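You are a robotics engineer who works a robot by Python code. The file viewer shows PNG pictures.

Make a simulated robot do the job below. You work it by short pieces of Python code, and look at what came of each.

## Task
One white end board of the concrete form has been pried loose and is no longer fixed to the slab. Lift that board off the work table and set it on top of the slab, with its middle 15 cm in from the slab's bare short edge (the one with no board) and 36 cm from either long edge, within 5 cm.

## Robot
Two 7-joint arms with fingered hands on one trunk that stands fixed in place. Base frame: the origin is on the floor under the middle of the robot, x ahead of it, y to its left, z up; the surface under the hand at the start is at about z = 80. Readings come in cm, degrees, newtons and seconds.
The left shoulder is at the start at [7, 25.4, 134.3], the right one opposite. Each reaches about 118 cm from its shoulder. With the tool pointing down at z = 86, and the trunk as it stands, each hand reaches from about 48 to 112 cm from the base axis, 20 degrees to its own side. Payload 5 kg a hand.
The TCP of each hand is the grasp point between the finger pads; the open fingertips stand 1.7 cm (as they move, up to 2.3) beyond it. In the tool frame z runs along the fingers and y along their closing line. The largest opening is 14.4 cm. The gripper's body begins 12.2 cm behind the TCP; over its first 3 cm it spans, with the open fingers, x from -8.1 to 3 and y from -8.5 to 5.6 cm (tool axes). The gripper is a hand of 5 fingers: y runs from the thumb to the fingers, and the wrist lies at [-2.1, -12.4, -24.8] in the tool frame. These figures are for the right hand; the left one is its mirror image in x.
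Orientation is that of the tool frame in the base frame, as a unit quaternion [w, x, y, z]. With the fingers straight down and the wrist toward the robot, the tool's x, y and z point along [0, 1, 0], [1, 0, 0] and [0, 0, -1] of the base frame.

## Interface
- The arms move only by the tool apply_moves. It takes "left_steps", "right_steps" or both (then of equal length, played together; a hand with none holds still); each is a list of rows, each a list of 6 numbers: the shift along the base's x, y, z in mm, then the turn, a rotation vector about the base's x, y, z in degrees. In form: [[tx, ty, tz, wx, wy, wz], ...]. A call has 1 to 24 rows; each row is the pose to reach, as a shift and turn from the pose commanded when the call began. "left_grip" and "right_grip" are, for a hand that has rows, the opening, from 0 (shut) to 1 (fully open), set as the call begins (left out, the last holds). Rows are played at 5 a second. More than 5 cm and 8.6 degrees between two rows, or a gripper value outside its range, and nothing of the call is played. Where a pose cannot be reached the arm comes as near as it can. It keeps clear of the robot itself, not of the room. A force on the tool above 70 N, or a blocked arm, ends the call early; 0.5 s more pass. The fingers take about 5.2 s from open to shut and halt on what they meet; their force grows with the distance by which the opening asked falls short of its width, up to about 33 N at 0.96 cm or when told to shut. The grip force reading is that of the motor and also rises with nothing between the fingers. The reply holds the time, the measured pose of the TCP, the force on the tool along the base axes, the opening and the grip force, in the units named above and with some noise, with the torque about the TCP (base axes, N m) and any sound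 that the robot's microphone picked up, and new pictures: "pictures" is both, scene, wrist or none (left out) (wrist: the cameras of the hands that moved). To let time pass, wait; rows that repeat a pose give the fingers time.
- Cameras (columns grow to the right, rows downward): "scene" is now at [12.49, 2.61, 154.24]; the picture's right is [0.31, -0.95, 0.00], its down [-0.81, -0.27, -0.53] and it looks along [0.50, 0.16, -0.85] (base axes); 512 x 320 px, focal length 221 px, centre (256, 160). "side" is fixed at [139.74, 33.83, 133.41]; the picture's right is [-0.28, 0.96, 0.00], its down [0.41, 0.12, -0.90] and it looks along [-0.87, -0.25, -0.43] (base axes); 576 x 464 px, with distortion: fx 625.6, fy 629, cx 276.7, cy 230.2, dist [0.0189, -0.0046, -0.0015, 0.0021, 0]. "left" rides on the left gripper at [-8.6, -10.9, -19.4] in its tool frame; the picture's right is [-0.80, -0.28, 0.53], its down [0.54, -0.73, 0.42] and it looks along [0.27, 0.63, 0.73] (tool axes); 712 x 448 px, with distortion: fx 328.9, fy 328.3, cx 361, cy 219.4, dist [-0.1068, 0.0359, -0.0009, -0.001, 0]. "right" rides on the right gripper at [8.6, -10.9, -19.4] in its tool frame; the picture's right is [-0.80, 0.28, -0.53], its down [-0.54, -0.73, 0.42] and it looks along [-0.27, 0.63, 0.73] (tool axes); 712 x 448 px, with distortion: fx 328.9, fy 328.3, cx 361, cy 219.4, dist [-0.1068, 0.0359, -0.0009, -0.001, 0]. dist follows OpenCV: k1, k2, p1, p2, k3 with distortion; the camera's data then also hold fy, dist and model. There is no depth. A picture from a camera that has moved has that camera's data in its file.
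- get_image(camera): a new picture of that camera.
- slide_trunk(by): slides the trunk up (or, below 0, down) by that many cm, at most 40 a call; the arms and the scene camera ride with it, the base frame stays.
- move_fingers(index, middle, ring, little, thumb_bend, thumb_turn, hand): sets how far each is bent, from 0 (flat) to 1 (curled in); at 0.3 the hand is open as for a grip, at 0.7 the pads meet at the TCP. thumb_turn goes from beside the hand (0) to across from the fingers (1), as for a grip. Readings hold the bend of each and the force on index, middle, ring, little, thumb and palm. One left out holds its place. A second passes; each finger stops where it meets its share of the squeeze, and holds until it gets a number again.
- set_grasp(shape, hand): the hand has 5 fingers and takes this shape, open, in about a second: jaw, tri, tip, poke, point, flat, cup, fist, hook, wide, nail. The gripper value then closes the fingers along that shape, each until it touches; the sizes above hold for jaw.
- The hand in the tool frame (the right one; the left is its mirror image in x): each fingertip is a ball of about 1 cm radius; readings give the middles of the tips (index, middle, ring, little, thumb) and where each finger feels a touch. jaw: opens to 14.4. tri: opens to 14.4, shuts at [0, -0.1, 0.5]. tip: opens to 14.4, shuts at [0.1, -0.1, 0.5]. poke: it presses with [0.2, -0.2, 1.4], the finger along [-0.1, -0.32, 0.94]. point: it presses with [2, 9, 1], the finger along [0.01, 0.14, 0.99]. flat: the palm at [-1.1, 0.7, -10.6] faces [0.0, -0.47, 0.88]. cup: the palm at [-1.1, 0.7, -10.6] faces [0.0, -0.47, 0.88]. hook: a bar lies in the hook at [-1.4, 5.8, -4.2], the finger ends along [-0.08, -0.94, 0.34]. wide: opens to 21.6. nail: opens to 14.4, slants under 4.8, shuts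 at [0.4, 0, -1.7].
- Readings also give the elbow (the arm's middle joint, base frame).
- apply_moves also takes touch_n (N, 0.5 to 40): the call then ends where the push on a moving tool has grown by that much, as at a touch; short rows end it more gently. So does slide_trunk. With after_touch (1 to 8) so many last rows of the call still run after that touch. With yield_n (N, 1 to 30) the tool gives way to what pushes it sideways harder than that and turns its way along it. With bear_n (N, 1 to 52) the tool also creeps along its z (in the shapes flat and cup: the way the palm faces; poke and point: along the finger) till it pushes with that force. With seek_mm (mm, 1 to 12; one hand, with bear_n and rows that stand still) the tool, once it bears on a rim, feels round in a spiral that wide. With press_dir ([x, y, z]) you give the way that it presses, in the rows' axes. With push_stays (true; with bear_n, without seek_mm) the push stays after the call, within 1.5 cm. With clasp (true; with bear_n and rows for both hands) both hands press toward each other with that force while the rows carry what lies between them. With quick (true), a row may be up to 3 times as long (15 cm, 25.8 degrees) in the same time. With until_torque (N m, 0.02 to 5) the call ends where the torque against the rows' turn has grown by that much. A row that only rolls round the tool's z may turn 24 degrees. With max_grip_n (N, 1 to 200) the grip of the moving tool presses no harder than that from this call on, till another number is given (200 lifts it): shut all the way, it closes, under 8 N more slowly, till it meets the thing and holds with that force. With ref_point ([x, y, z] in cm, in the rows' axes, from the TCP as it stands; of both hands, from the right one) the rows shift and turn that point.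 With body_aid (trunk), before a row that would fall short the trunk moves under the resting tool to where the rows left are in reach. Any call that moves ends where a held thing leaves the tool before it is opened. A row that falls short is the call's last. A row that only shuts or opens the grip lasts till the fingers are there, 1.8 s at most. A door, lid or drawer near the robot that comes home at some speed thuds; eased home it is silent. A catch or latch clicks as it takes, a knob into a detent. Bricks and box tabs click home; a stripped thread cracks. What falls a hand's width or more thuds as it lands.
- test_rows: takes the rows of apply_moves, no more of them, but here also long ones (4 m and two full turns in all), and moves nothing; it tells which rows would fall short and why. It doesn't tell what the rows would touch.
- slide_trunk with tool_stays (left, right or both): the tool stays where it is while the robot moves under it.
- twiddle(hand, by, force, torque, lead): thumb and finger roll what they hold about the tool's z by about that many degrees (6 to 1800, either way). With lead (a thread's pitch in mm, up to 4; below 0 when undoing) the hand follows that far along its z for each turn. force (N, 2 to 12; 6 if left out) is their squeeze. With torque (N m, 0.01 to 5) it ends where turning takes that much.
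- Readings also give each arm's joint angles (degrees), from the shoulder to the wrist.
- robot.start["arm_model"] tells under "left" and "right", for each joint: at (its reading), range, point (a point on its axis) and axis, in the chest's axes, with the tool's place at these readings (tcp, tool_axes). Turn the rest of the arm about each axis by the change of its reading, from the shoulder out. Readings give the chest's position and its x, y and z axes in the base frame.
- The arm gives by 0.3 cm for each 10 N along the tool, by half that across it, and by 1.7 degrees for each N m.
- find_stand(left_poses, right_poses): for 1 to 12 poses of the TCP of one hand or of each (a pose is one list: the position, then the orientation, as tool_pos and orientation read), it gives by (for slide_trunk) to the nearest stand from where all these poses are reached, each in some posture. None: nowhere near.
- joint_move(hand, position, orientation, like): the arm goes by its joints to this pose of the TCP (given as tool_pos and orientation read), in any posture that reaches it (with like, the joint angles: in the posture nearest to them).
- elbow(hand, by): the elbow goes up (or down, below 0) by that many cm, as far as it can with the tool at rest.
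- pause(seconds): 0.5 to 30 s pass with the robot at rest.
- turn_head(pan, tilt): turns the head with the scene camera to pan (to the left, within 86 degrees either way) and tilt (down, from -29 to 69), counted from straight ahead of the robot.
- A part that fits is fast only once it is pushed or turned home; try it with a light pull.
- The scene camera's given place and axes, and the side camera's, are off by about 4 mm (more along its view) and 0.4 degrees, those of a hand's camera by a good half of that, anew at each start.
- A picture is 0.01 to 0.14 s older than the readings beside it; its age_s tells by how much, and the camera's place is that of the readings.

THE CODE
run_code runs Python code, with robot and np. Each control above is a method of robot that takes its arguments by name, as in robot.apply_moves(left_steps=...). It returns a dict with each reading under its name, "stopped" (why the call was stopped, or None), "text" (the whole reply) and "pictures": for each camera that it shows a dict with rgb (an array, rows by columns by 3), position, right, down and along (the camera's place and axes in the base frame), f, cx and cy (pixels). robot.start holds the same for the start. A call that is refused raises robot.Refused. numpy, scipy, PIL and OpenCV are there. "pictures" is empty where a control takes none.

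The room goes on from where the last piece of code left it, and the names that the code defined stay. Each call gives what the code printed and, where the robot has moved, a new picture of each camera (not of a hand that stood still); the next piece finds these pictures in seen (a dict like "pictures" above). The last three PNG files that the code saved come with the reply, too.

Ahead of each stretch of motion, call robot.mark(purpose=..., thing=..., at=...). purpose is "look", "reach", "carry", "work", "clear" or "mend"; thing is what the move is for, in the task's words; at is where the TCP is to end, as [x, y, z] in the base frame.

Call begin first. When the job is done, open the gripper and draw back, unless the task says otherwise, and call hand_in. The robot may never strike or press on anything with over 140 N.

Request:
begin()

```text
The code runs in /workdir/runs/start0.
time: 0.0
left_tool_pos: [64.37, 49.47, 103.54]
left_orientation: [0.0, 0.707, 0.707, -0.001]
left_wrist_force: [0.1, 0.5, -0.9]
left_wrist_torque: [0.01, -0.04, 0.01]
left_width: 14.37
left_grasp_force: 0.0
left_shape: jaw
left_bend: [0.3, 0.3, 0.3, 0.3, 0.3, 0.97]
left_finger forces: [0.0, 0.0, 0.0, 0.1, 0.0, 0.0]
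left_fingertips: [[-0.89, 8.12, 0.47], [1.59, 8.19, 0.64], [3.9, 8.27, -0.01], [6.11, 8.0, -2.61], [-0.01, -8.36, 0.3]]
left_joint angles: [9.2, 61.6, 1.8, 119.4, 53.5, -79.6, 25.2]
left_elbow: [13.93, 66.29, 112.76]
right_tool_pos: [83.31, 1.55, 111.59]
right_orientation: [0.0, 0.707, 0.707, -0.001]
right_wrist_force: [0.9, -0.6, -0.4]
right_wrist_torque: [0.0, 0.02, -0.03]
right_width: 14.37
right_grasp_force: 0.1
right_shape: jaw
right_bend: [0.3, 0.3, 0.3, 0.3, 0.3, 0.97]
right_finger forces: [0.0, 0.0, 0.0, 0.1, 0.1, 0.0]
right_fingertips: [[0.99, 8.08, 0.54], [-1.63, 8.21, 0.67], [-3.89, 8.23, -0.09], [-6.05, 7.96, -2.61], [0.0, -8.34, 0.3]]
right_joint angles: [50.7, -4.6, -26.1, 91.6, 2.0, -105.6, 27.0]
right_elbow: [45.19, -20.39, 107.35]
trunk travel left (down, up): [-44.1, 49.9]
chest position: [0.63, 0.41, 134.26]
chest axes: [[1.0, 0.0002, -0.0053], [-0.0002, 1.0, -0.0027], [0.0053, 0.0027, 1.0]]
head pan, tilt: [18.1, 57.8]
at 0 s; pictures: scene, right, left, side
```

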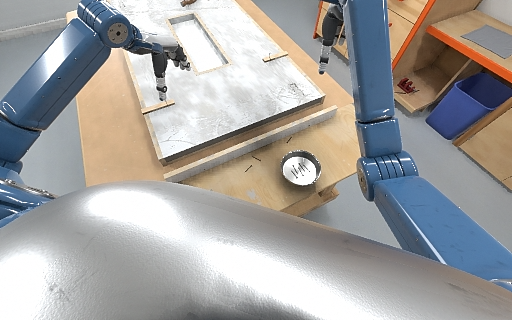

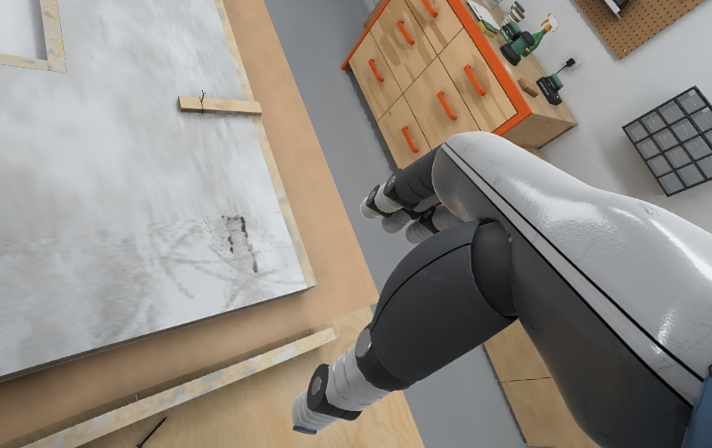

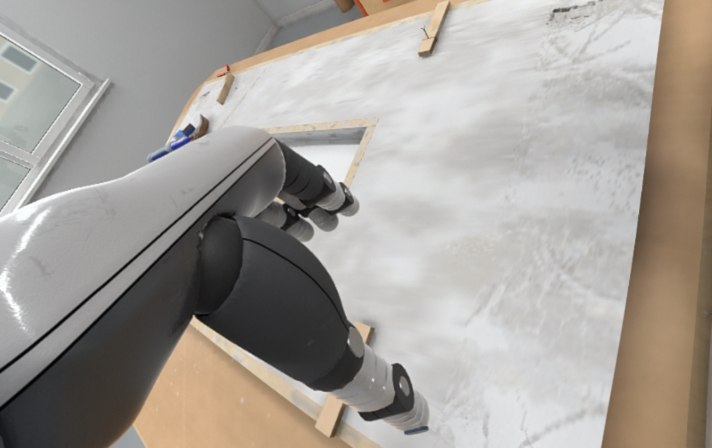

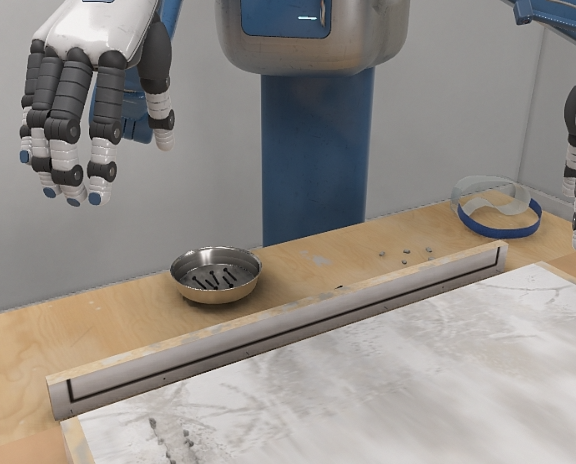

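```python
import cv2, json
from PIL import Image
S=robot.start
print(S.keys())
P=S['pictures']
for k,v in P.items():
    print(k,{a:(b if a!='rgb' else b.shape) for a,b in v.items()})
def up(pic,name,box=None,s=3):
    im=Image.fromarray(pic['rgb'])
    if box: im=im.crop(box)
    im=im.resize((im.width*s,im.height*s),Image.BICUBIC); im.save(name)
up(P['scene'],'scene.png',(100,0,400,240),5)
up(P['side'],'side.png',None,3)
up(P['right'],'right.png',None,2)
print(S['arm_model'])
```

```text
dict_keys(['stopped', 'text', 'time', 'left_tool_pos', 'left_orientation', 'left_wrist_force', 'left_wrist_torque', 'left_width', 'left_grasp_force', 'left_shape', 'left_bend', 'left_finger forces', 'left_fingertips', 'left_joint angles', 'left_elbow', 'right_tool_pos', 'right_orientation', 'right_wrist_force', 'right_wrist_torque', 'right_width', 'right_grasp_force', 'right_shape', 'right_bend', 'right_finger forces', 'right_fingertips', 'right_joint angles', 'right_elbow', 'trunk travel left (down, up)', 'chest position', 'chest axes', 'head pan, tilt', 'pictures', 'arm_model'])
scene {'position': array([ 12.49,   2.61, 154.24]), 'right': array([ 3.117e-01, -9.502e-01,  9.000e-04]), 'down': array([-0.8071, -0.2652, -0.5276]), 'along': array([ 0.5015,  0.1637, -0.8495]), 'f': 221.1, 'cx': 256.0, 'cy': 160.0, 'age_s': 0.023, 'rgb': (320, 512, 3)}
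right {'position': array([ 72.44,  10.17, 130.87]), 'right': array([ 0.284 , -0.7959,  0.5348]), 'down': array([-0.7263, -0.5427, -0.4219]), 'along': array([ 0.6261, -0.2685, -0.7321]), 'f': 328.9, 'cx': 361.0, 'cy': 219.4, 'fy': 328.3, 'dist': array([-0.1068,  0.0359, -0.0009, -0.001 ,  0.    ]), 'model': 'radial', 'age_s': 0.03, 'rgb': (448, 712, 3)}
left {'position': array([ 53.57,  40.78, 123.06]), 'right': array([-0.286 , -0.7963, -0.533 ]), 'down': array([-0.7255,  0.5434, -0.4223]), 'along': array([ 0.6258,  0.266 , -0.7331]), 'f': 328.9, 'cx': 361.0, 'cy': 219.4, 'fy': 328.3, 'dist': array([-0.1068,  0.0359, -0.0009, -0.001 ,  0.    ]), 'model': 'radial', 'age_s': 0.044, 'rgb': (448, 712, 3)}
side {'position': array([139.74,  33.83, 133.41]), 'right': array([-0.2779,  0.9606,  0.    ]), 'down': array([ 0.414 ,  0.1198, -0.9024]), 'along': array([-0.8668, -0.2508, -0.431 ]), 'f': 625.6, 'cx': 276.7, 'cy': 230.2, 'fy': 629.0, 'dist': array([ 0.0189, -0.0046, -0.0015,  0.0021,  0.    ]), 'model': 'radial', 'age_s': 0.028, 'rgb': (464, 576, 3)}
{'left': {'at': [9.23, 61.65, 1.77, 119.44, 53.49, -79.56, 25.22], 'range': [[-66.0, 170.0], [-23.0, 147.0], [-147.0, 147.0], [2.0, 144.0], [-164.0, 164.0], [-115.0, 115.0], [-172.0, 172.0]], 'point': [[6.29, 16.81, 0.12], [6.29, 25.01, 0.15], [7.4, 37.38, -6.4], [13.42, 66.31, -20.98], [26.64, 63.21, -16.6], [50.6, 50.85, -4.95], [53.95, 50.87, -9.31]], 'axis': [[0.0, -1.0, -0.0027], [0.9862, -0.0004, 0.1656], [-0.0786, -0.8813, 0.466], [0.1762, -0.4723, -0.8636], [-0.8158, 0.4209, -0.3966], [-0.3379, -0.9035, -0.2638], [-0.6093, -0.0036, 0.7929]], 'slides': [False, False, False, False, False, False, False], 'tcp': [63.27, 48.83, -29.66], 'tool_axes': [[-0.0001, 1.0, 0.0045], [1.0, 0.0, 0.0095], [0.0095, 0.0045, -0.9999]]}, 'right':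 {'at': [50.68, -4.63, -26.09, 91.58, 1.97, -105.62, 26.99], 'range': [[-66.0, 170.0], [-23.0, 147.0], [-147.0, 147.0], [2.0, 144.0], [-164.0, 164.0], [-115.0, 115.0], [-172.0, 172.0]], 'point': [[6.29, -17.53, 0.03], [6.29, -25.73, 0.01], [17.17, -24.58, -8.8], [44.43, -20.34, -26.81], [54.34, -14.01, -18.74], [69.5, -1.26, 2.95], [72.85, -1.24, -1.41]], 'axis': [[0.0, -1.0, -0.0027], [-0.6295, 0.0021, -0.777], [0.7745, 0.0824, -0.6272], [0.3332, -0.896, 0.2937], [0.5162, 0.434, 0.7384], [0.36, -0.8922, 0.2727], [0.6094, 0.0036, -0.7928]], 'slides': [False, False, False, False, False, False, False], 'tcp': [82.17, 0.98, -21.74], 'tool_axes': [[-0.0002, 1.0, 0.0044], [1.0, 0.0002, 0.0096], [0.0096, 0.0044, -0.9999]]}}
at 0 s; pictures: scene.png, side.png, right.png
```

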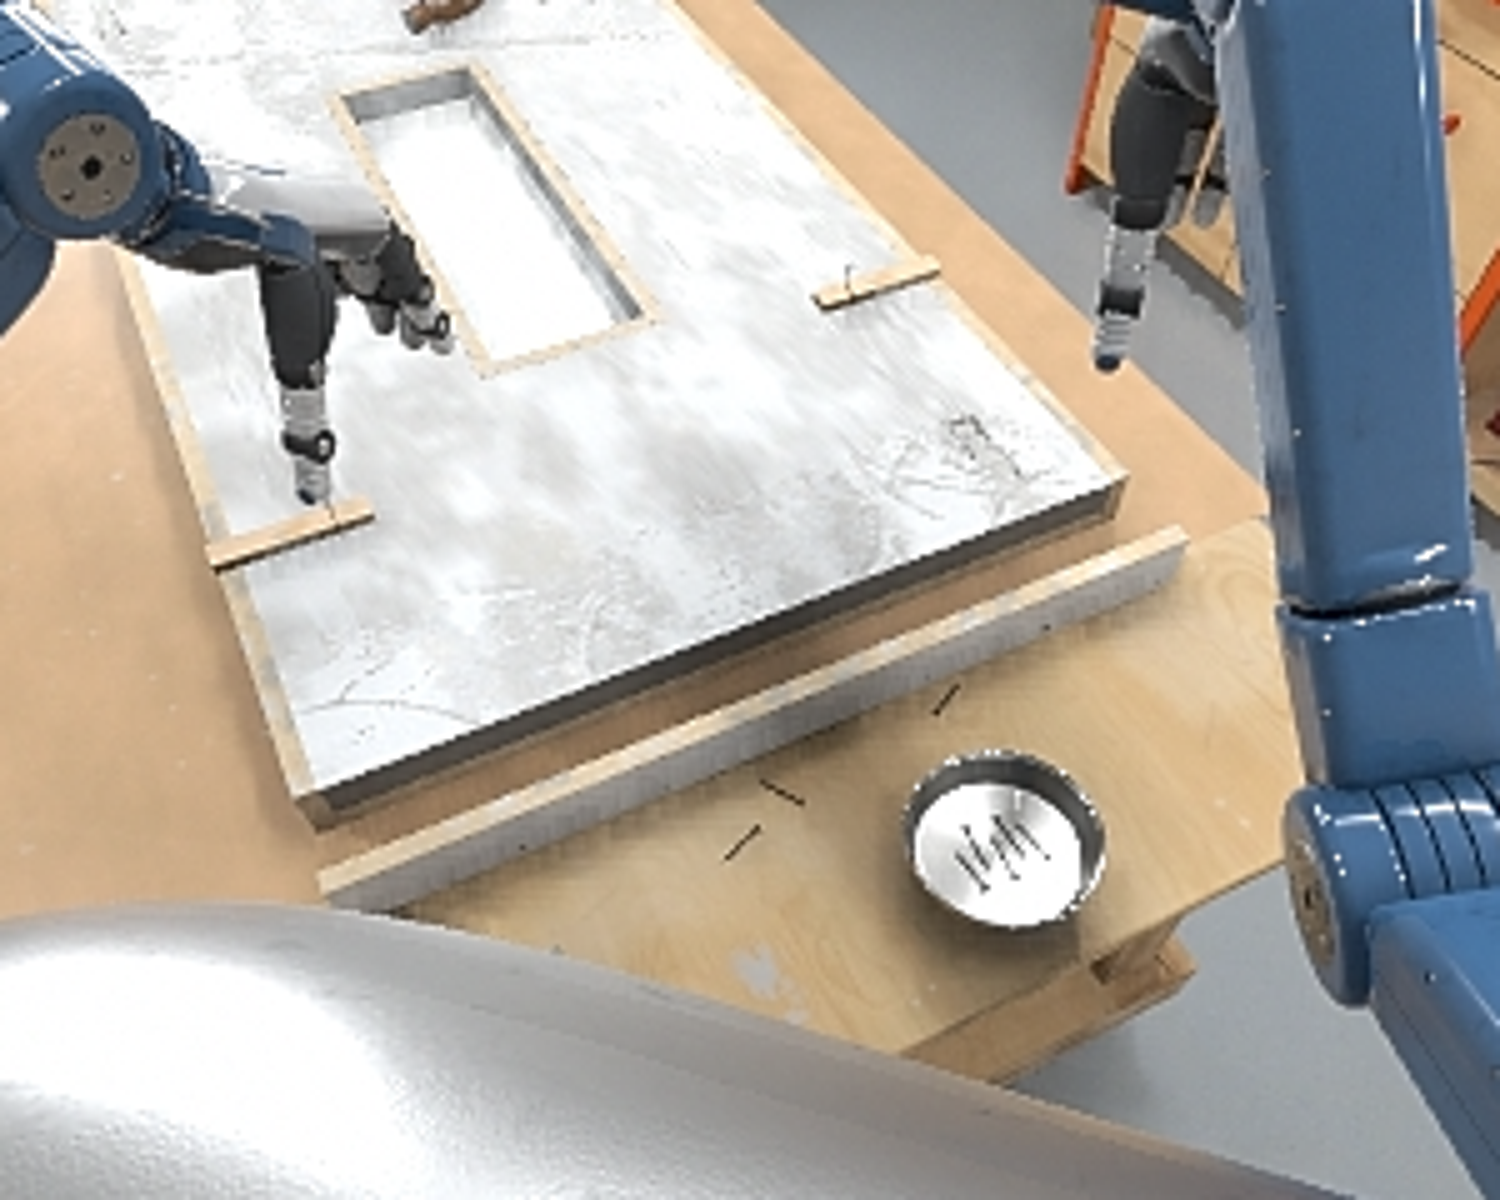

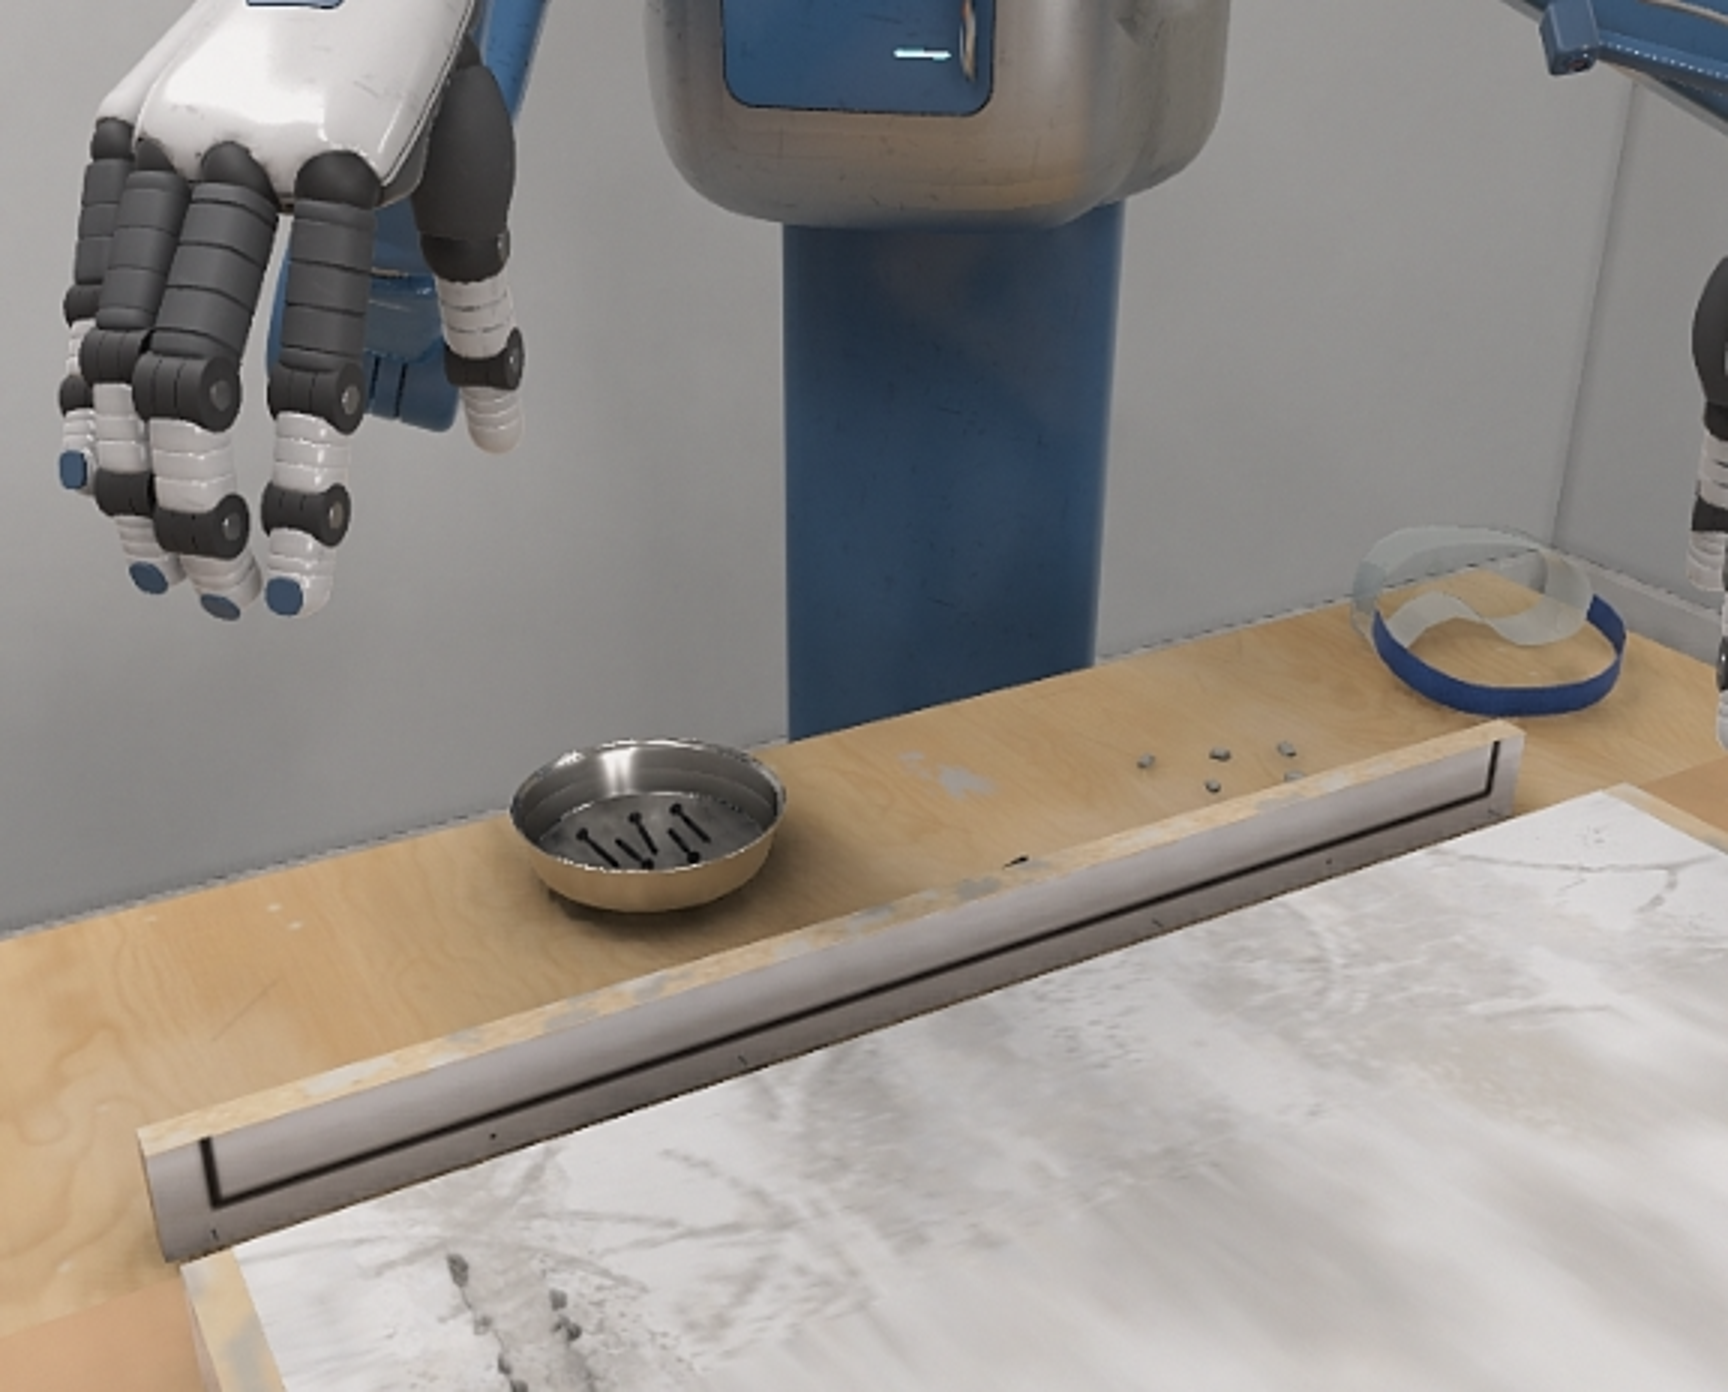

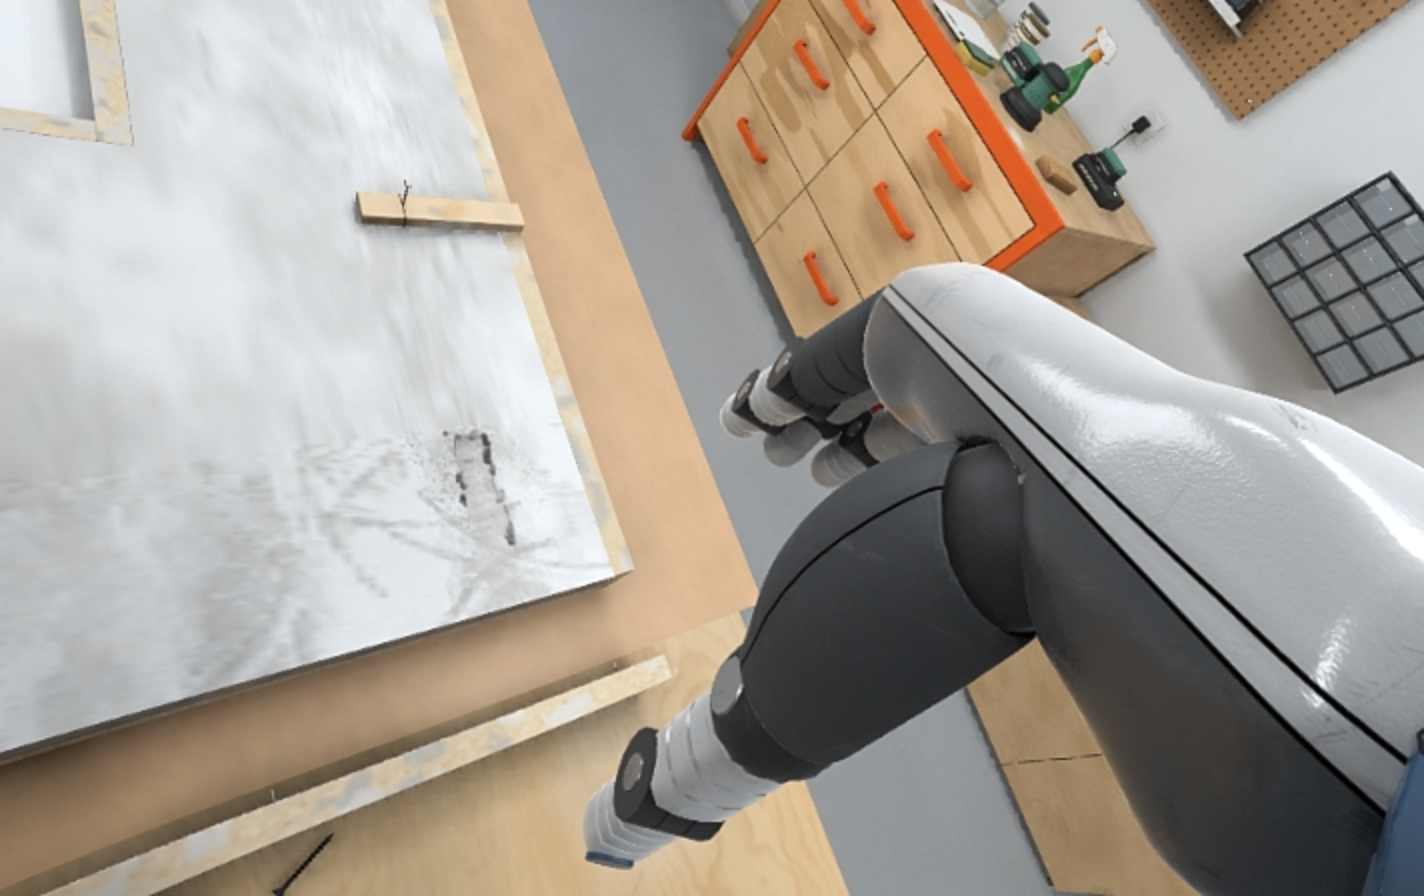

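```python
def ray(pic,u,v):
    K=np.array([[pic['f'],0,pic['cx']],[0,pic.get('fy',pic['f']),pic['cy']],[0,0,1.]])
    d=np.array(pic.get('dist',np.zeros(5)),float)
    x,y=cv2.undistortPoints(np.array([[[u,v]]],float),K,d)[0,0]
    r=x*np.array(pic['right'])+y*np.array(pic['down'])+np.array(pic['along'])
    return np.array(pic['position'],float),r/np.linalg.norm(r)
def tri(*obs):
    A=np.zeros((3,3));b=np.zeros(3);rs=[]
    for pic,u,v in obs:
        o,r=ray(pic,u,v);M=np.eye(3)-np.outer(r,r);A+=M;b+=M@o;rs.append((o,M))
    p=np.linalg.solve(A,b)
    return p.round(2),[round(float(np.linalg.norm(M@(p-o))),2) for o,M in rs]
def onz(pic,u,v,z):
    o,r=ray(pic,u,v);return (o+r*(z-o[2])/r[2]).round(2)
def proj(pic,p):
    p=np.atleast_2d(np.array(p,float))-pic['position']
    c=np.stack([p@pic['right'],p@pic['down'],p@pic['along']],1)
    K=np.array([[pic['f'],0,pic['cx']],[0,pic.get('fy',pic['f']),pic['cy']],[0,0,1.]])
    d=np.array(pic.get('dist',np.zeros(5)),float)
    return cv2.projectPoints(c,np.zeros(3),np.zeros(3),K,d)[0][:,0]
sc=lambda u,v:(P['scene'],100+u/5,v/5)
sd=lambda u,v:(P['side'],u/3,v/3)
rt=lambda u,v:(P['right'],u/2,v/2)
print('board R slab side',tri(sc(1179,526),sd(146,1156),rt(664,655)))
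print('board R robot side',tri(sc(1188,539),sd(137,1131),rt(673,677)))
print('board L slab side',tri(sc(319,874),sd(1525,733)))
print('board L robot side',tri(sc(326,894),sd(1499,719)))
print('form R outer',tri(sc(1129,475),sd(181,1266),rt(633,569)))
print('slab R',tri(sc(1111,479),sd(232,1247),rt(614,574)))
print('form L outer',tri(sc(293,800),sd(1626,784)))
print('slab L',tri(sc(320,790),sd(1604,791)))
up(P['scene'],'a.png',(150,140,210,190),16)
up(P['scene'],'b.png',(300,80,360,130),16)
up(P['left'],'left.png',None,2)
```

```text
board R slab side (array([90.51, -8.47, 85.13]), [0.26, 0.15, 0.31])
board R robot side (array([89.29, -9.62, 85.15]), [0.4, 0.19, 0.4])
board L slab side (array([37.27, 45.04, 85.16]), [0.11, 0.11])
board L robot side (array([36.  , 43.68, 85.26]), [0.09, 0.09])
form R outer (array([95.5 , -3.46, 85.16]), [0.34, 0.18, 0.35])
slab R (array([94.26, -2.09, 85.34]), [0.42, 0.21, 0.41])
form L outer (array([42.1 , 50.01, 85.16]), [0.06, 0.06])
slab L (array([43.48, 48.69, 85.21]), [0.18, 0.18])
at 0 s; pictures: a.png, b.png, left.png
```

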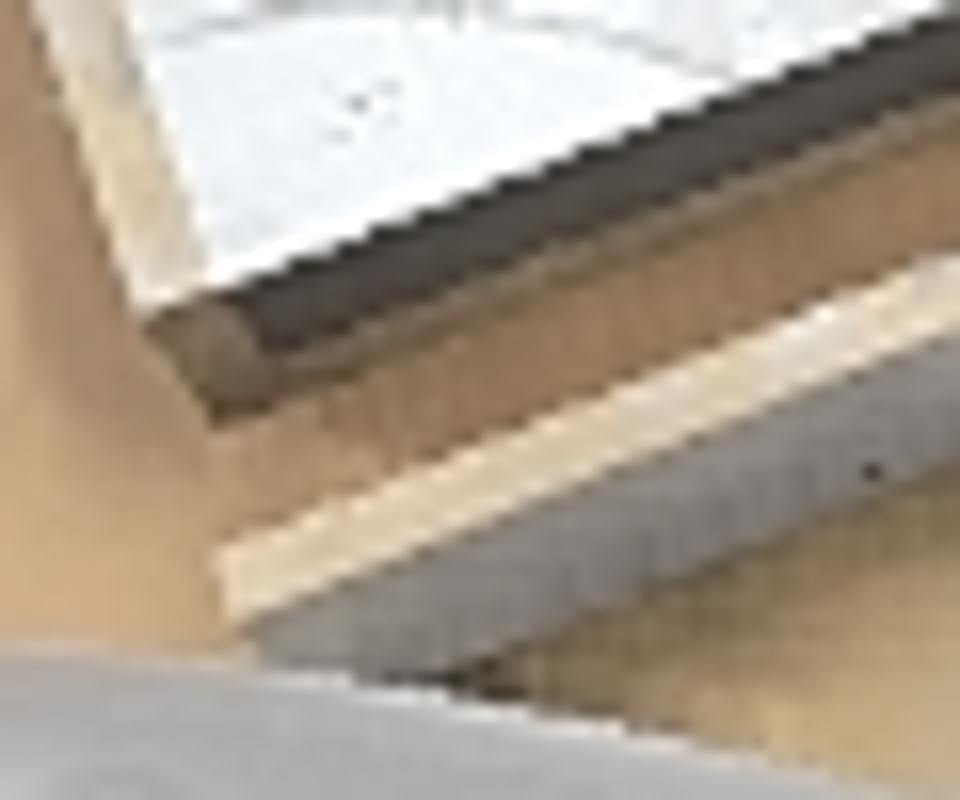

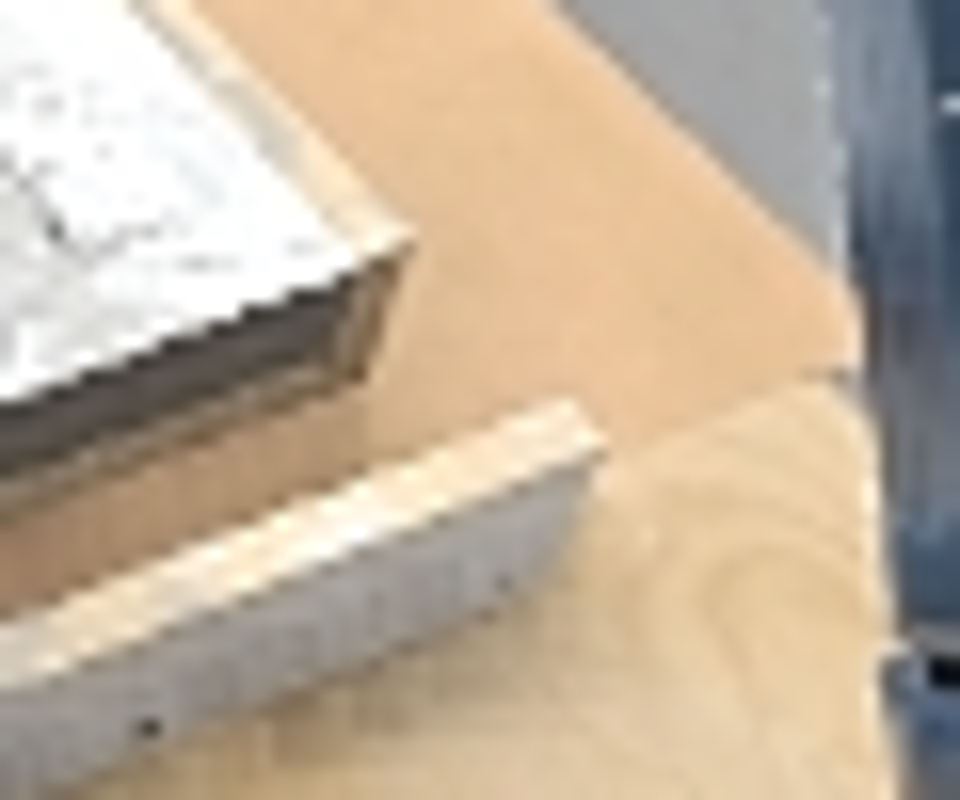

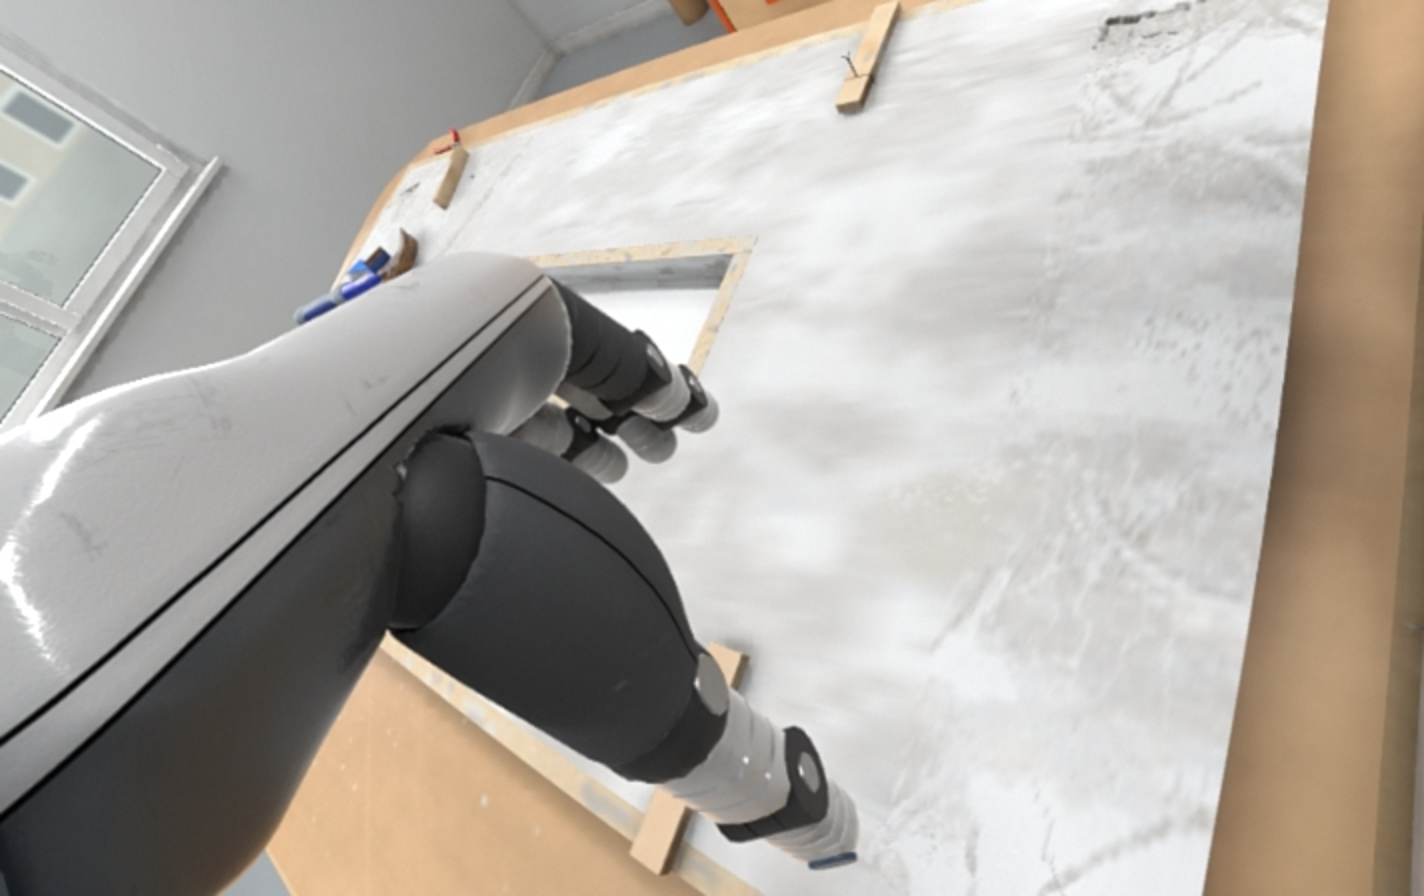

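```python
from scipy.spatial.transform import Rotation as R
C=np.mean([[90.51,-8.47],[89.29,-9.62],[37.27,45.04],[36,43.68]],0)
E=np.mean([[95.5,-3.46],[94.26,-2.09],[42.1,50.01],[43.48,48.69]],0)
a=np.array([42.1-95.5,50.01+3.46]);a/=np.linalg.norm(a); n=np.array([a[1],-a[0]])
T=E+15*n
print(C,E,a,n,T,np.degrees(np.arctan2(n[1],n[0])))
loc=lambda p:np.round([(np.array(p[:2])-E)@n,(np.array(p[:2])-E)@a],1)
for z in (80.5,80,79.5,79):
    print(z,(proj(P['scene'],[95.5,-3.46,z])-[300,80])*16,(proj(P['scene'],[89.29,-9.62,z])-[300,80])*16,(proj(P['scene'],[42.1,50.01,z])-[150,140])*16)
print('top',(proj(P['scene'],[95.5,-3.46,85.2])-[300,80])*16,(proj(P['scene'],[89.29,-9.62,85.2])-[300,80])*16,(proj(P['scene'],[42.1,50.01,85.2])-[150,140])*16)
print('screw tip',tri(sc(958,686),rt(332,835)),'head',tri(sc(936,713),rt(278,893)))
print('paint',tri(sc(758,970),sd(958,778)))
for nm,uv in dict(s1a=(762,782),s1b=(803,803),s2a=(759,828),s2b=(726,859),s3a=(958,686),s3b=(936,713)).items():
    print(nm,loc(onz(*sc(*uv),80)))
print('bowl',tri(sc(1004,838),sd(648,805)))
for nm,uv in dict(cl1=(212,565),cl1b=(373,513),cl2=(820,303),cl2b=(940,268),hole=(485,378),hole2=(660,320)).items():
    print(nm,loc(onz(*sc(*uv),86.5 if nm[0]=='c' else 85.2)))
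print('board',loc(C))
G=np.r_[C+0.7*a,83.1]
p0=np.array(S['right_tool_pos'])
rows=[list((np.array(p)-p0)*10)+[0,0,45] for p in (G+[0,0,8],G,G+[0,0,9],np.r_[T+0.7*a,92],np.r_[T+0.7*a,88.5],np.r_[T+0.7*a,100])]
print(robot.test_rows(right_steps=rows)['text'])
```

```text
[63.2675 17.6575] [68.835  23.2875] [-0.70664347  0.70756979] [0.70756979 0.70664347] [79.44854678 33.88715211] 44.962471189366994
80.5 [[377.56368138 372.89402583]] [[562.30203989 572.28005686]] [[207.26091033 421.10633273]]
80 [[373.11841686 385.6083687 ]] [[556.88475174 584.67032164]] [[214.62297673 431.49754313]]
79.5 [[368.70941799 398.21898456]] [[551.51348125 596.95533614]] [[221.91240614 441.78622984]]
79 [[364.33624279 410.72713757]] [[546.18764455 609.1364358 ]] [[229.13026829 451.97390273]]
top [[421.20828647 248.06175312]] [[615.58834504 450.40516096]] [[134.29541754 318.11897209]]
screw tip (array([71.59,  5.98, 80.29]), [0.17, 0.17]) head (array([68.08,  7.02, 80.55]), [0.2, 0.2])
paint (array([42.07, 13.74, 80.15]), [0.17, 0.17])
s1a [-11.2   4.9]
s1b [-14.4   2.8]
s2a [-14.9   7. ]
s2b [-16.2  10.4]
s3a [-10.  -14.2]
s3b [-11.6 -11.1]
bowl (array([56.24, -0.58, 83.62]), [0.1, 0.1])
cl1 [24.8 37.9]
cl1b [24.7 24.3]
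cl2 [ 33.5 -23.8]
cl2b [ 33.2 -37.6]
hole [39.3  9.6]
hole2 [40.  -9.1]
board [-7.9 -0. ]
every row is in reach
right fingertips at the last pose, as now bent (base frame): [[83.9, 40.7, 99.7], [85.8, 39.0, 99.6], [87.5, 37.4, 100.2], [88.8, 35.6, 102.8], [73.0, 28.4, 99.9]]
at 0 s; pictures: scene, side
```

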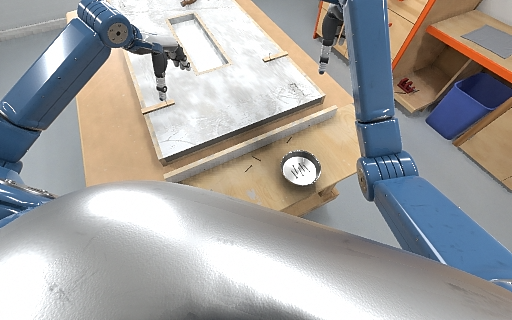

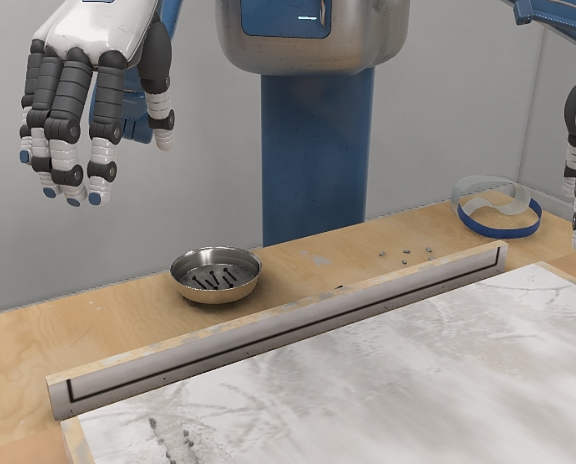

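```python
def ease(N):
    t=np.arange(1,N+1)/N; return 0.5-0.5*np.cos(np.pi*t)
def bez(pts,s):
    pts=[np.array(p,float) for p in pts]
    tt=np.linspace(0,1,400)[:,None]; q=pts
    while len(q)>1: q=[(1-tt)*q[i]+tt*q[i+1] for i in range(len(q)-1)]
    q=q[0]; L=np.r_[0,np.cumsum(np.linalg.norm(np.diff(q,axis=0),axis=1))]
    return np.stack([np.interp(s*L[-1],L,q[:,k]) for k in range(3)],1)
def show(r):
    print('\n'.join(l for l in r['text'].split('\n') if not l.startswith('left_')))
G=np.r_[C+0.7*a,83.3]
pre=G+[0,0,7]
s=ease(16)
path=bez([p0,pre+[0,0,12],pre],s)
yaw=45*np.r_[ease(14),1,1]
rows=[list((p-p0)*10)+[0,0,float(w)] for p,w in zip(path,yaw)]
robot.mark(purpose='reach',thing='loose white end board',at=[float(x) for x in G])
r=robot.apply_moves(right_steps=rows,right_grip=0.42,pictures='both')
cmd=pre.copy()
show(r)
Q=r['pictures']
up(Q['right'],'right.png',None,2); up(Q['side'],'side.png',None,2)
```

```text
time: 4.2
right_tool_pos: [62.66, 18.16, 90.52]
right_orientation: [-0.001, 0.383, 0.924, -0.001]
right_wrist_force: [0.3, -1.3, -0.4]
right_wrist_torque: [0.02, 0.0, -0.01]
right_width: 5.96
right_grasp_force: 0.0
right_shape: jaw
right_bend: [0.53, 0.53, 0.53, 0.53, 0.54, 1.0]
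right_finger forces: [0.0, 0.0, 0.0, 0.1, 0.1, 0.1]
right_fingertips: [[0.81, 3.95, 0.52], [-1.53, 4.0, 0.55], [-3.85, 4.05, 0.01], [-6.14, 4.44, -1.68], [-0.04, -4.02, 0.49]]
right_joint angles: [45.9, 11.7, -64.6, 104.0, 31.0, -77.2, 28.6]
right_elbow: [41.41, -31.73, 103.18]
right joints allow a turn about the tool's z of: [70.0, -200.0]
trunk travel left (down, up): [-44.1, 49.9]
chest position: [0.74, 0.32, 134.31]
chest axes: [[1.0, 0.0, -0.0047], [0.0, 1.0, -0.0026], [0.0047, 0.0026, 1.0]]
head pan, tilt: [18.1, 57.8]
Traceback (most recent call last):
  File "code4", line 23, in <module>
    up(Q['right'],'right.png',None,2); up(Q['side'],'side.png',None,2)
                                          ~^^^^^^^^
KeyError: 'side'
at 4 s; pictures: scene, right, side, right.png
```

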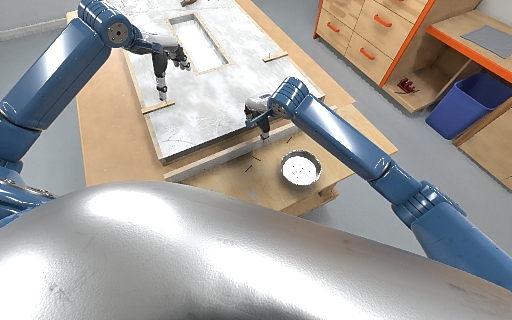

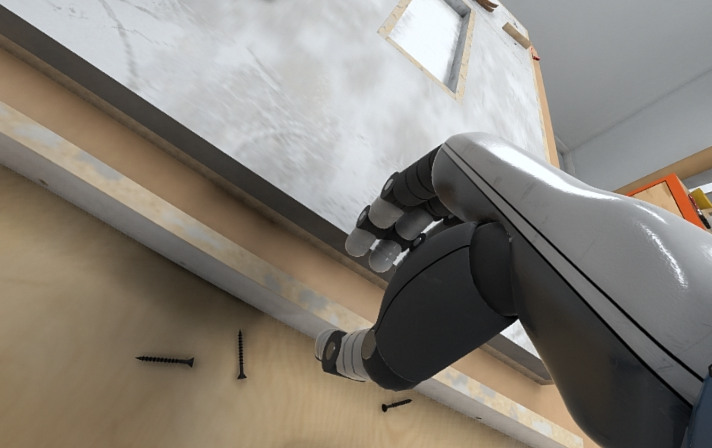

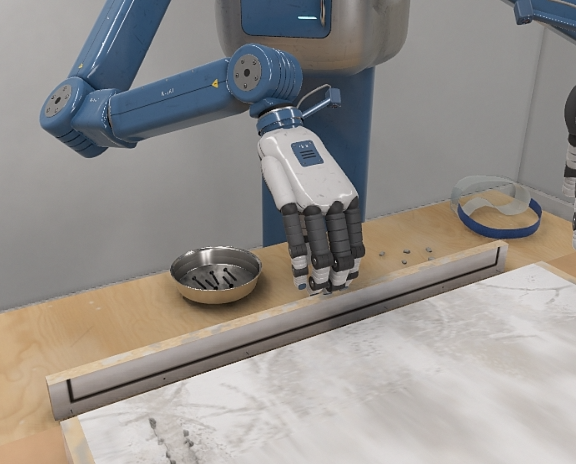

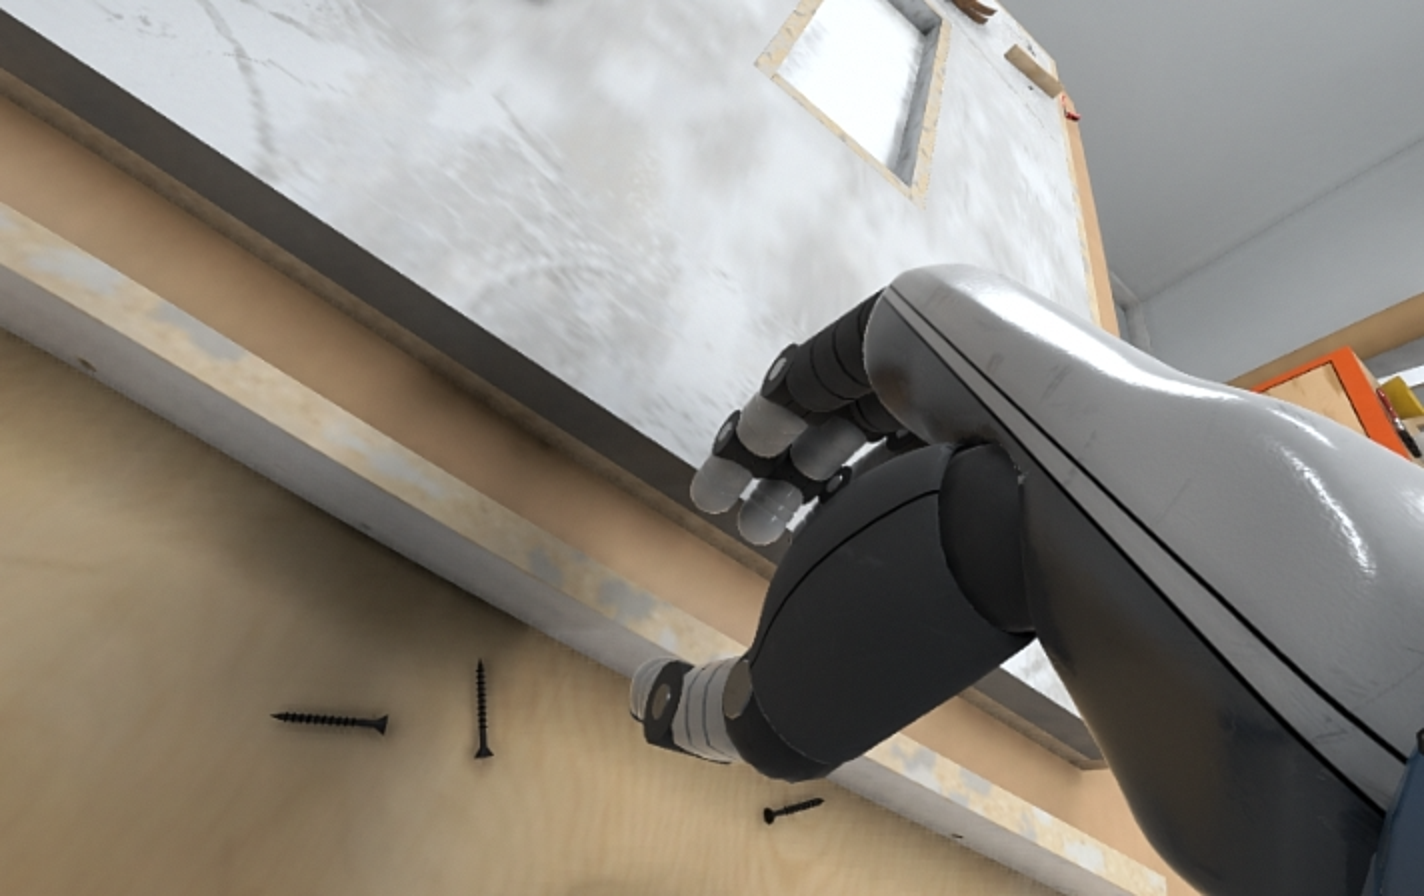

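```python
W=Q['right']
for nm,uv,z in [('top far',(0,203),85.2),('top far',(700,620),85.2),('top near',(0,265),85.2),('top near',(600,612),85.2),('bottom near',(0,327),80.1),('bottom near',(600,663),80.1),('slab',(0,12),85.2),('slab',(690,466),85.2),('end',(1165,878),85.2),('screw',(480,660),80.3),('screwhead',(484,756),80.4)]:
    print(nm,loc(onz(W,uv[0]/2,uv[1]/2,z)))
print(loc(r['right_tool_pos']))
```

```text
top far [-7.4 27.5]
top far [-7.3 -1.7]
top near [-9.3 25.8]
top near [-9.2  2.5]
bottom near [-9.4 27.3]
bottom near [-9.4  0.1]
slab [-0.7 33.5]
slab [-0.7  1.4]
end [ -7.4 -37.5]
screw [-11.8   5.2]
screwhead [-15.1   3.2]
[-8.   0.7]
at 4 s; pictures: none, as the robot has not moved
```

```python
G=np.r_[C+0.7*a-0.2*n,83.1]
d=(G-cmd)*10
rows=[list(d*s)+[0,0,0] for s in ease(6)]
robot.mark(purpose='reach',thing='loose white end board',at=[float(x) for x in G])
r=robot.apply_moves(right_steps=rows,right_grip=0.3)
cmd=G.copy()
print(r['stopped'],r['right_tool_pos'],r['right_wrist_force'],r['right_finger forces'],r['right_width'])
if r['stopped'] is None and np.linalg.norm(r['right_wrist_force'])<4:
    r=robot.apply_moves(right_steps=[[0]*6],right_grip=0.0)
show(r)
```

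```text
None [62.63, 17.85, 83.25] [0.4, 0.3, -0.6] [0.1, 0.0, 0.0, 0.0, 0.1, 0.0] 4.25
time: 7.8
right_tool_pos: [62.6, 17.84, 83.26]
right_orientation: [-0.001, 0.379, 0.925, -0.002]
right_wrist_force: [-0.1, 0.0, -0.4]
right_mean force: [0.31, 0.22, 0.25]
right_wrist_torque: [-0.11, 0.0, 0.33]
right_width: 1.29
right_grasp_force: 33.4
right_shape: jaw
right_bend: [0.67, 0.66, 0.66, 0.68, 0.67, 1.0]
right_finger forces: [14.4, 10.6, 3.9, 3.0, 31.8, 0.0]
right_fingertips: [[0.9, 1.71, 0.52], [-1.52, 1.67, 0.63], [-3.82, 1.73, 0.0], [-6.14, 1.56, -1.73], [-0.06, -1.67, 0.42]]
right_touch: [[0.83, 1.0, 0.5], [-1.56, 0.94, 0.6], [-3.91, 1.0, 0.0], [-5.92, 0.93, -1.77], [0.05, -0.94, 0.39]]
right_joint angles: [41.7, 12.3, -66.7, 99.5, 27.8, -70.2, 26.5]
right_elbow: [38.93, -32.39, 100.36]
right joints allow a turn about the tool's z of: [80.0, -190.0]
trunk travel left (down, up): [-44.1, 49.9]
chest position: [0.74, 0.31, 134.31]
chest axes: [[1.0, -0.0001, -0.0047], [0.0001, 1.0, -0.0026], [0.0047, 0.0026, 1.0]]
head pan, tilt: [18.1, 57.8]
at 8 s; pictures: scene, right, side
```

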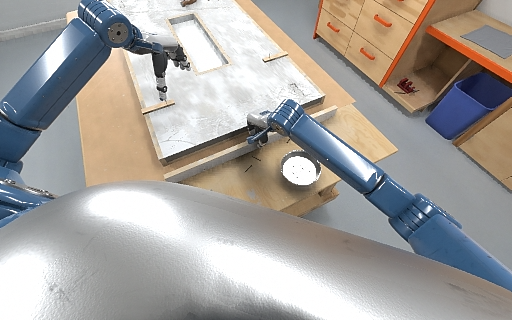

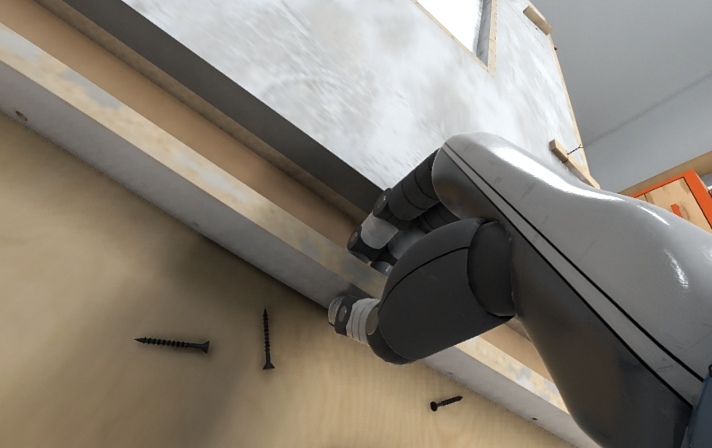

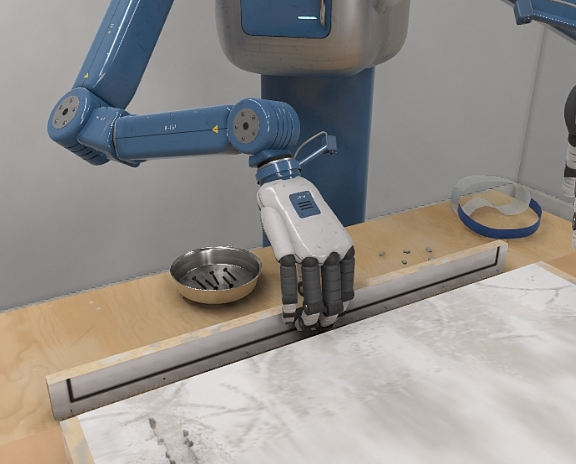

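```python
Tg=np.r_[T+0.7*a,88.3]
robot.mark(purpose='carry',thing='loose white end board',at=[float(x) for x in Tg])
rows=[[0,0,float(90*s),0,0,0] for s in ease(10)]
r=robot.apply_moves(right_steps=rows)
cmd=cmd+[0,0,9]
show(r)
```

```text
time: 10.3
right_tool_pos: [62.54, 17.85, 92.39]
right_orientation: [-0.002, 0.383, 0.924, 0.0]
right_wrist_force: [0.9, -1.0, -6.2]
right_wrist_torque: [0.02, 0.0, 0.01]
right_width: 1.11
right_grasp_force: 33.0
right_shape: jaw
right_bend: [0.64, 0.66, 0.68, 0.7, 0.68, 1.0]
right_finger forces: [17.9, 10.8, 1.7, 0.0, 30.3, 0.0]
right_fingertips: [[0.73, 1.97, 0.57], [-1.64, 1.65, 0.52], [-3.94, 1.5, -0.12], [-6.0, 1.41, -1.78], [0.14, -1.49, 0.35]]
right_touch: [[0.93, 1.36, 0.6], [-1.49, 1.02, 0.54], [-3.81, 0.69, -0.11], -, [0.1, -0.7, 0.38]]
right_joint angles: [46.7, 11.6, -63.5, 105.2, 32.0, -79.2, 28.6]
right_elbow: [42.01, -31.75, 103.4]
right joints allow a turn about the tool's z of: [70.0, -200.0]
trunk travel left (down, up): [-44.1, 49.9]
chest position: [0.79, 0.33, 134.34]
chest axes: [[1.0, 0.0, -0.0051], [0.0, 1.0, -0.0028], [0.0051, 0.0028, 1.0]]
head pan, tilt: [18.1, 57.8]
at 10 s; pictures: scene, right, side
```

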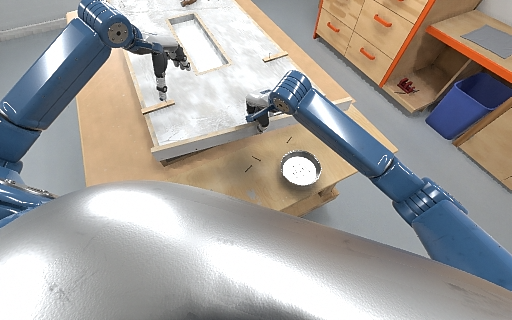

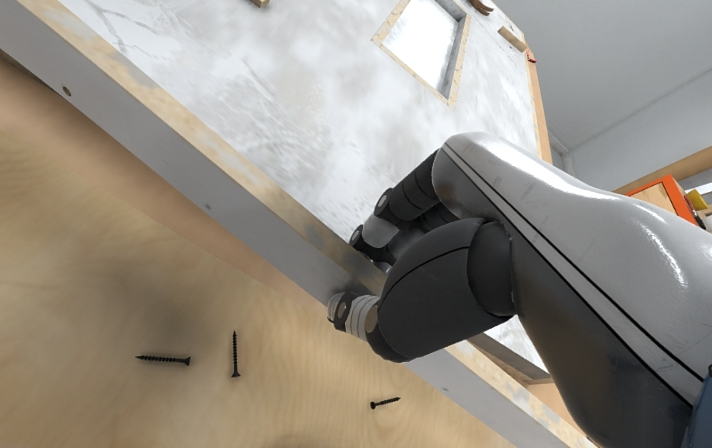

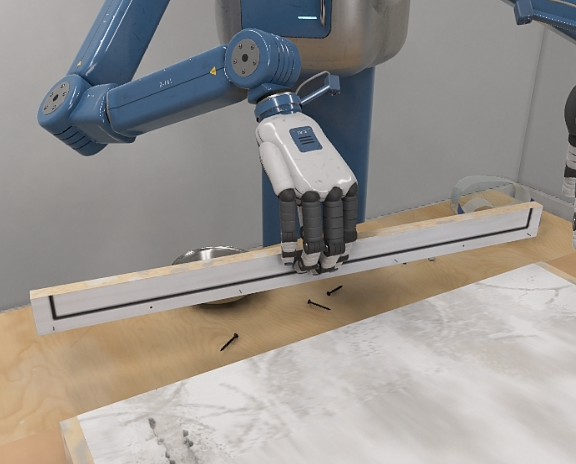

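```python
V=dict(seen)
def mosaic(items,name,s=12):
    ims=[Image.fromarray(p['rgb']).crop(b).resize(((b[2]-b[0])*s,(b[3]-b[1])*s),Image.BICUBIC) for p,b in items]
    M=Image.new('RGB',(sum(i.width for i in ims),max(i.height for i in ims)));x=0
    for i in ims: M.paste(i,(x,0));x+=i.width
    M.save(name)
mosaic([(V['side'],(20,280,80,340)),(V['side'],(495,190,555,250))],'a.png')
mosaic([(V['scene'],(135,125,195,185)),(V['scene'],(310,75,370,135))],'b.png')
up(V['right'],'right.png',None,2)
```

```text
at 10 s; pictures: a.png, b.png, right.png
```

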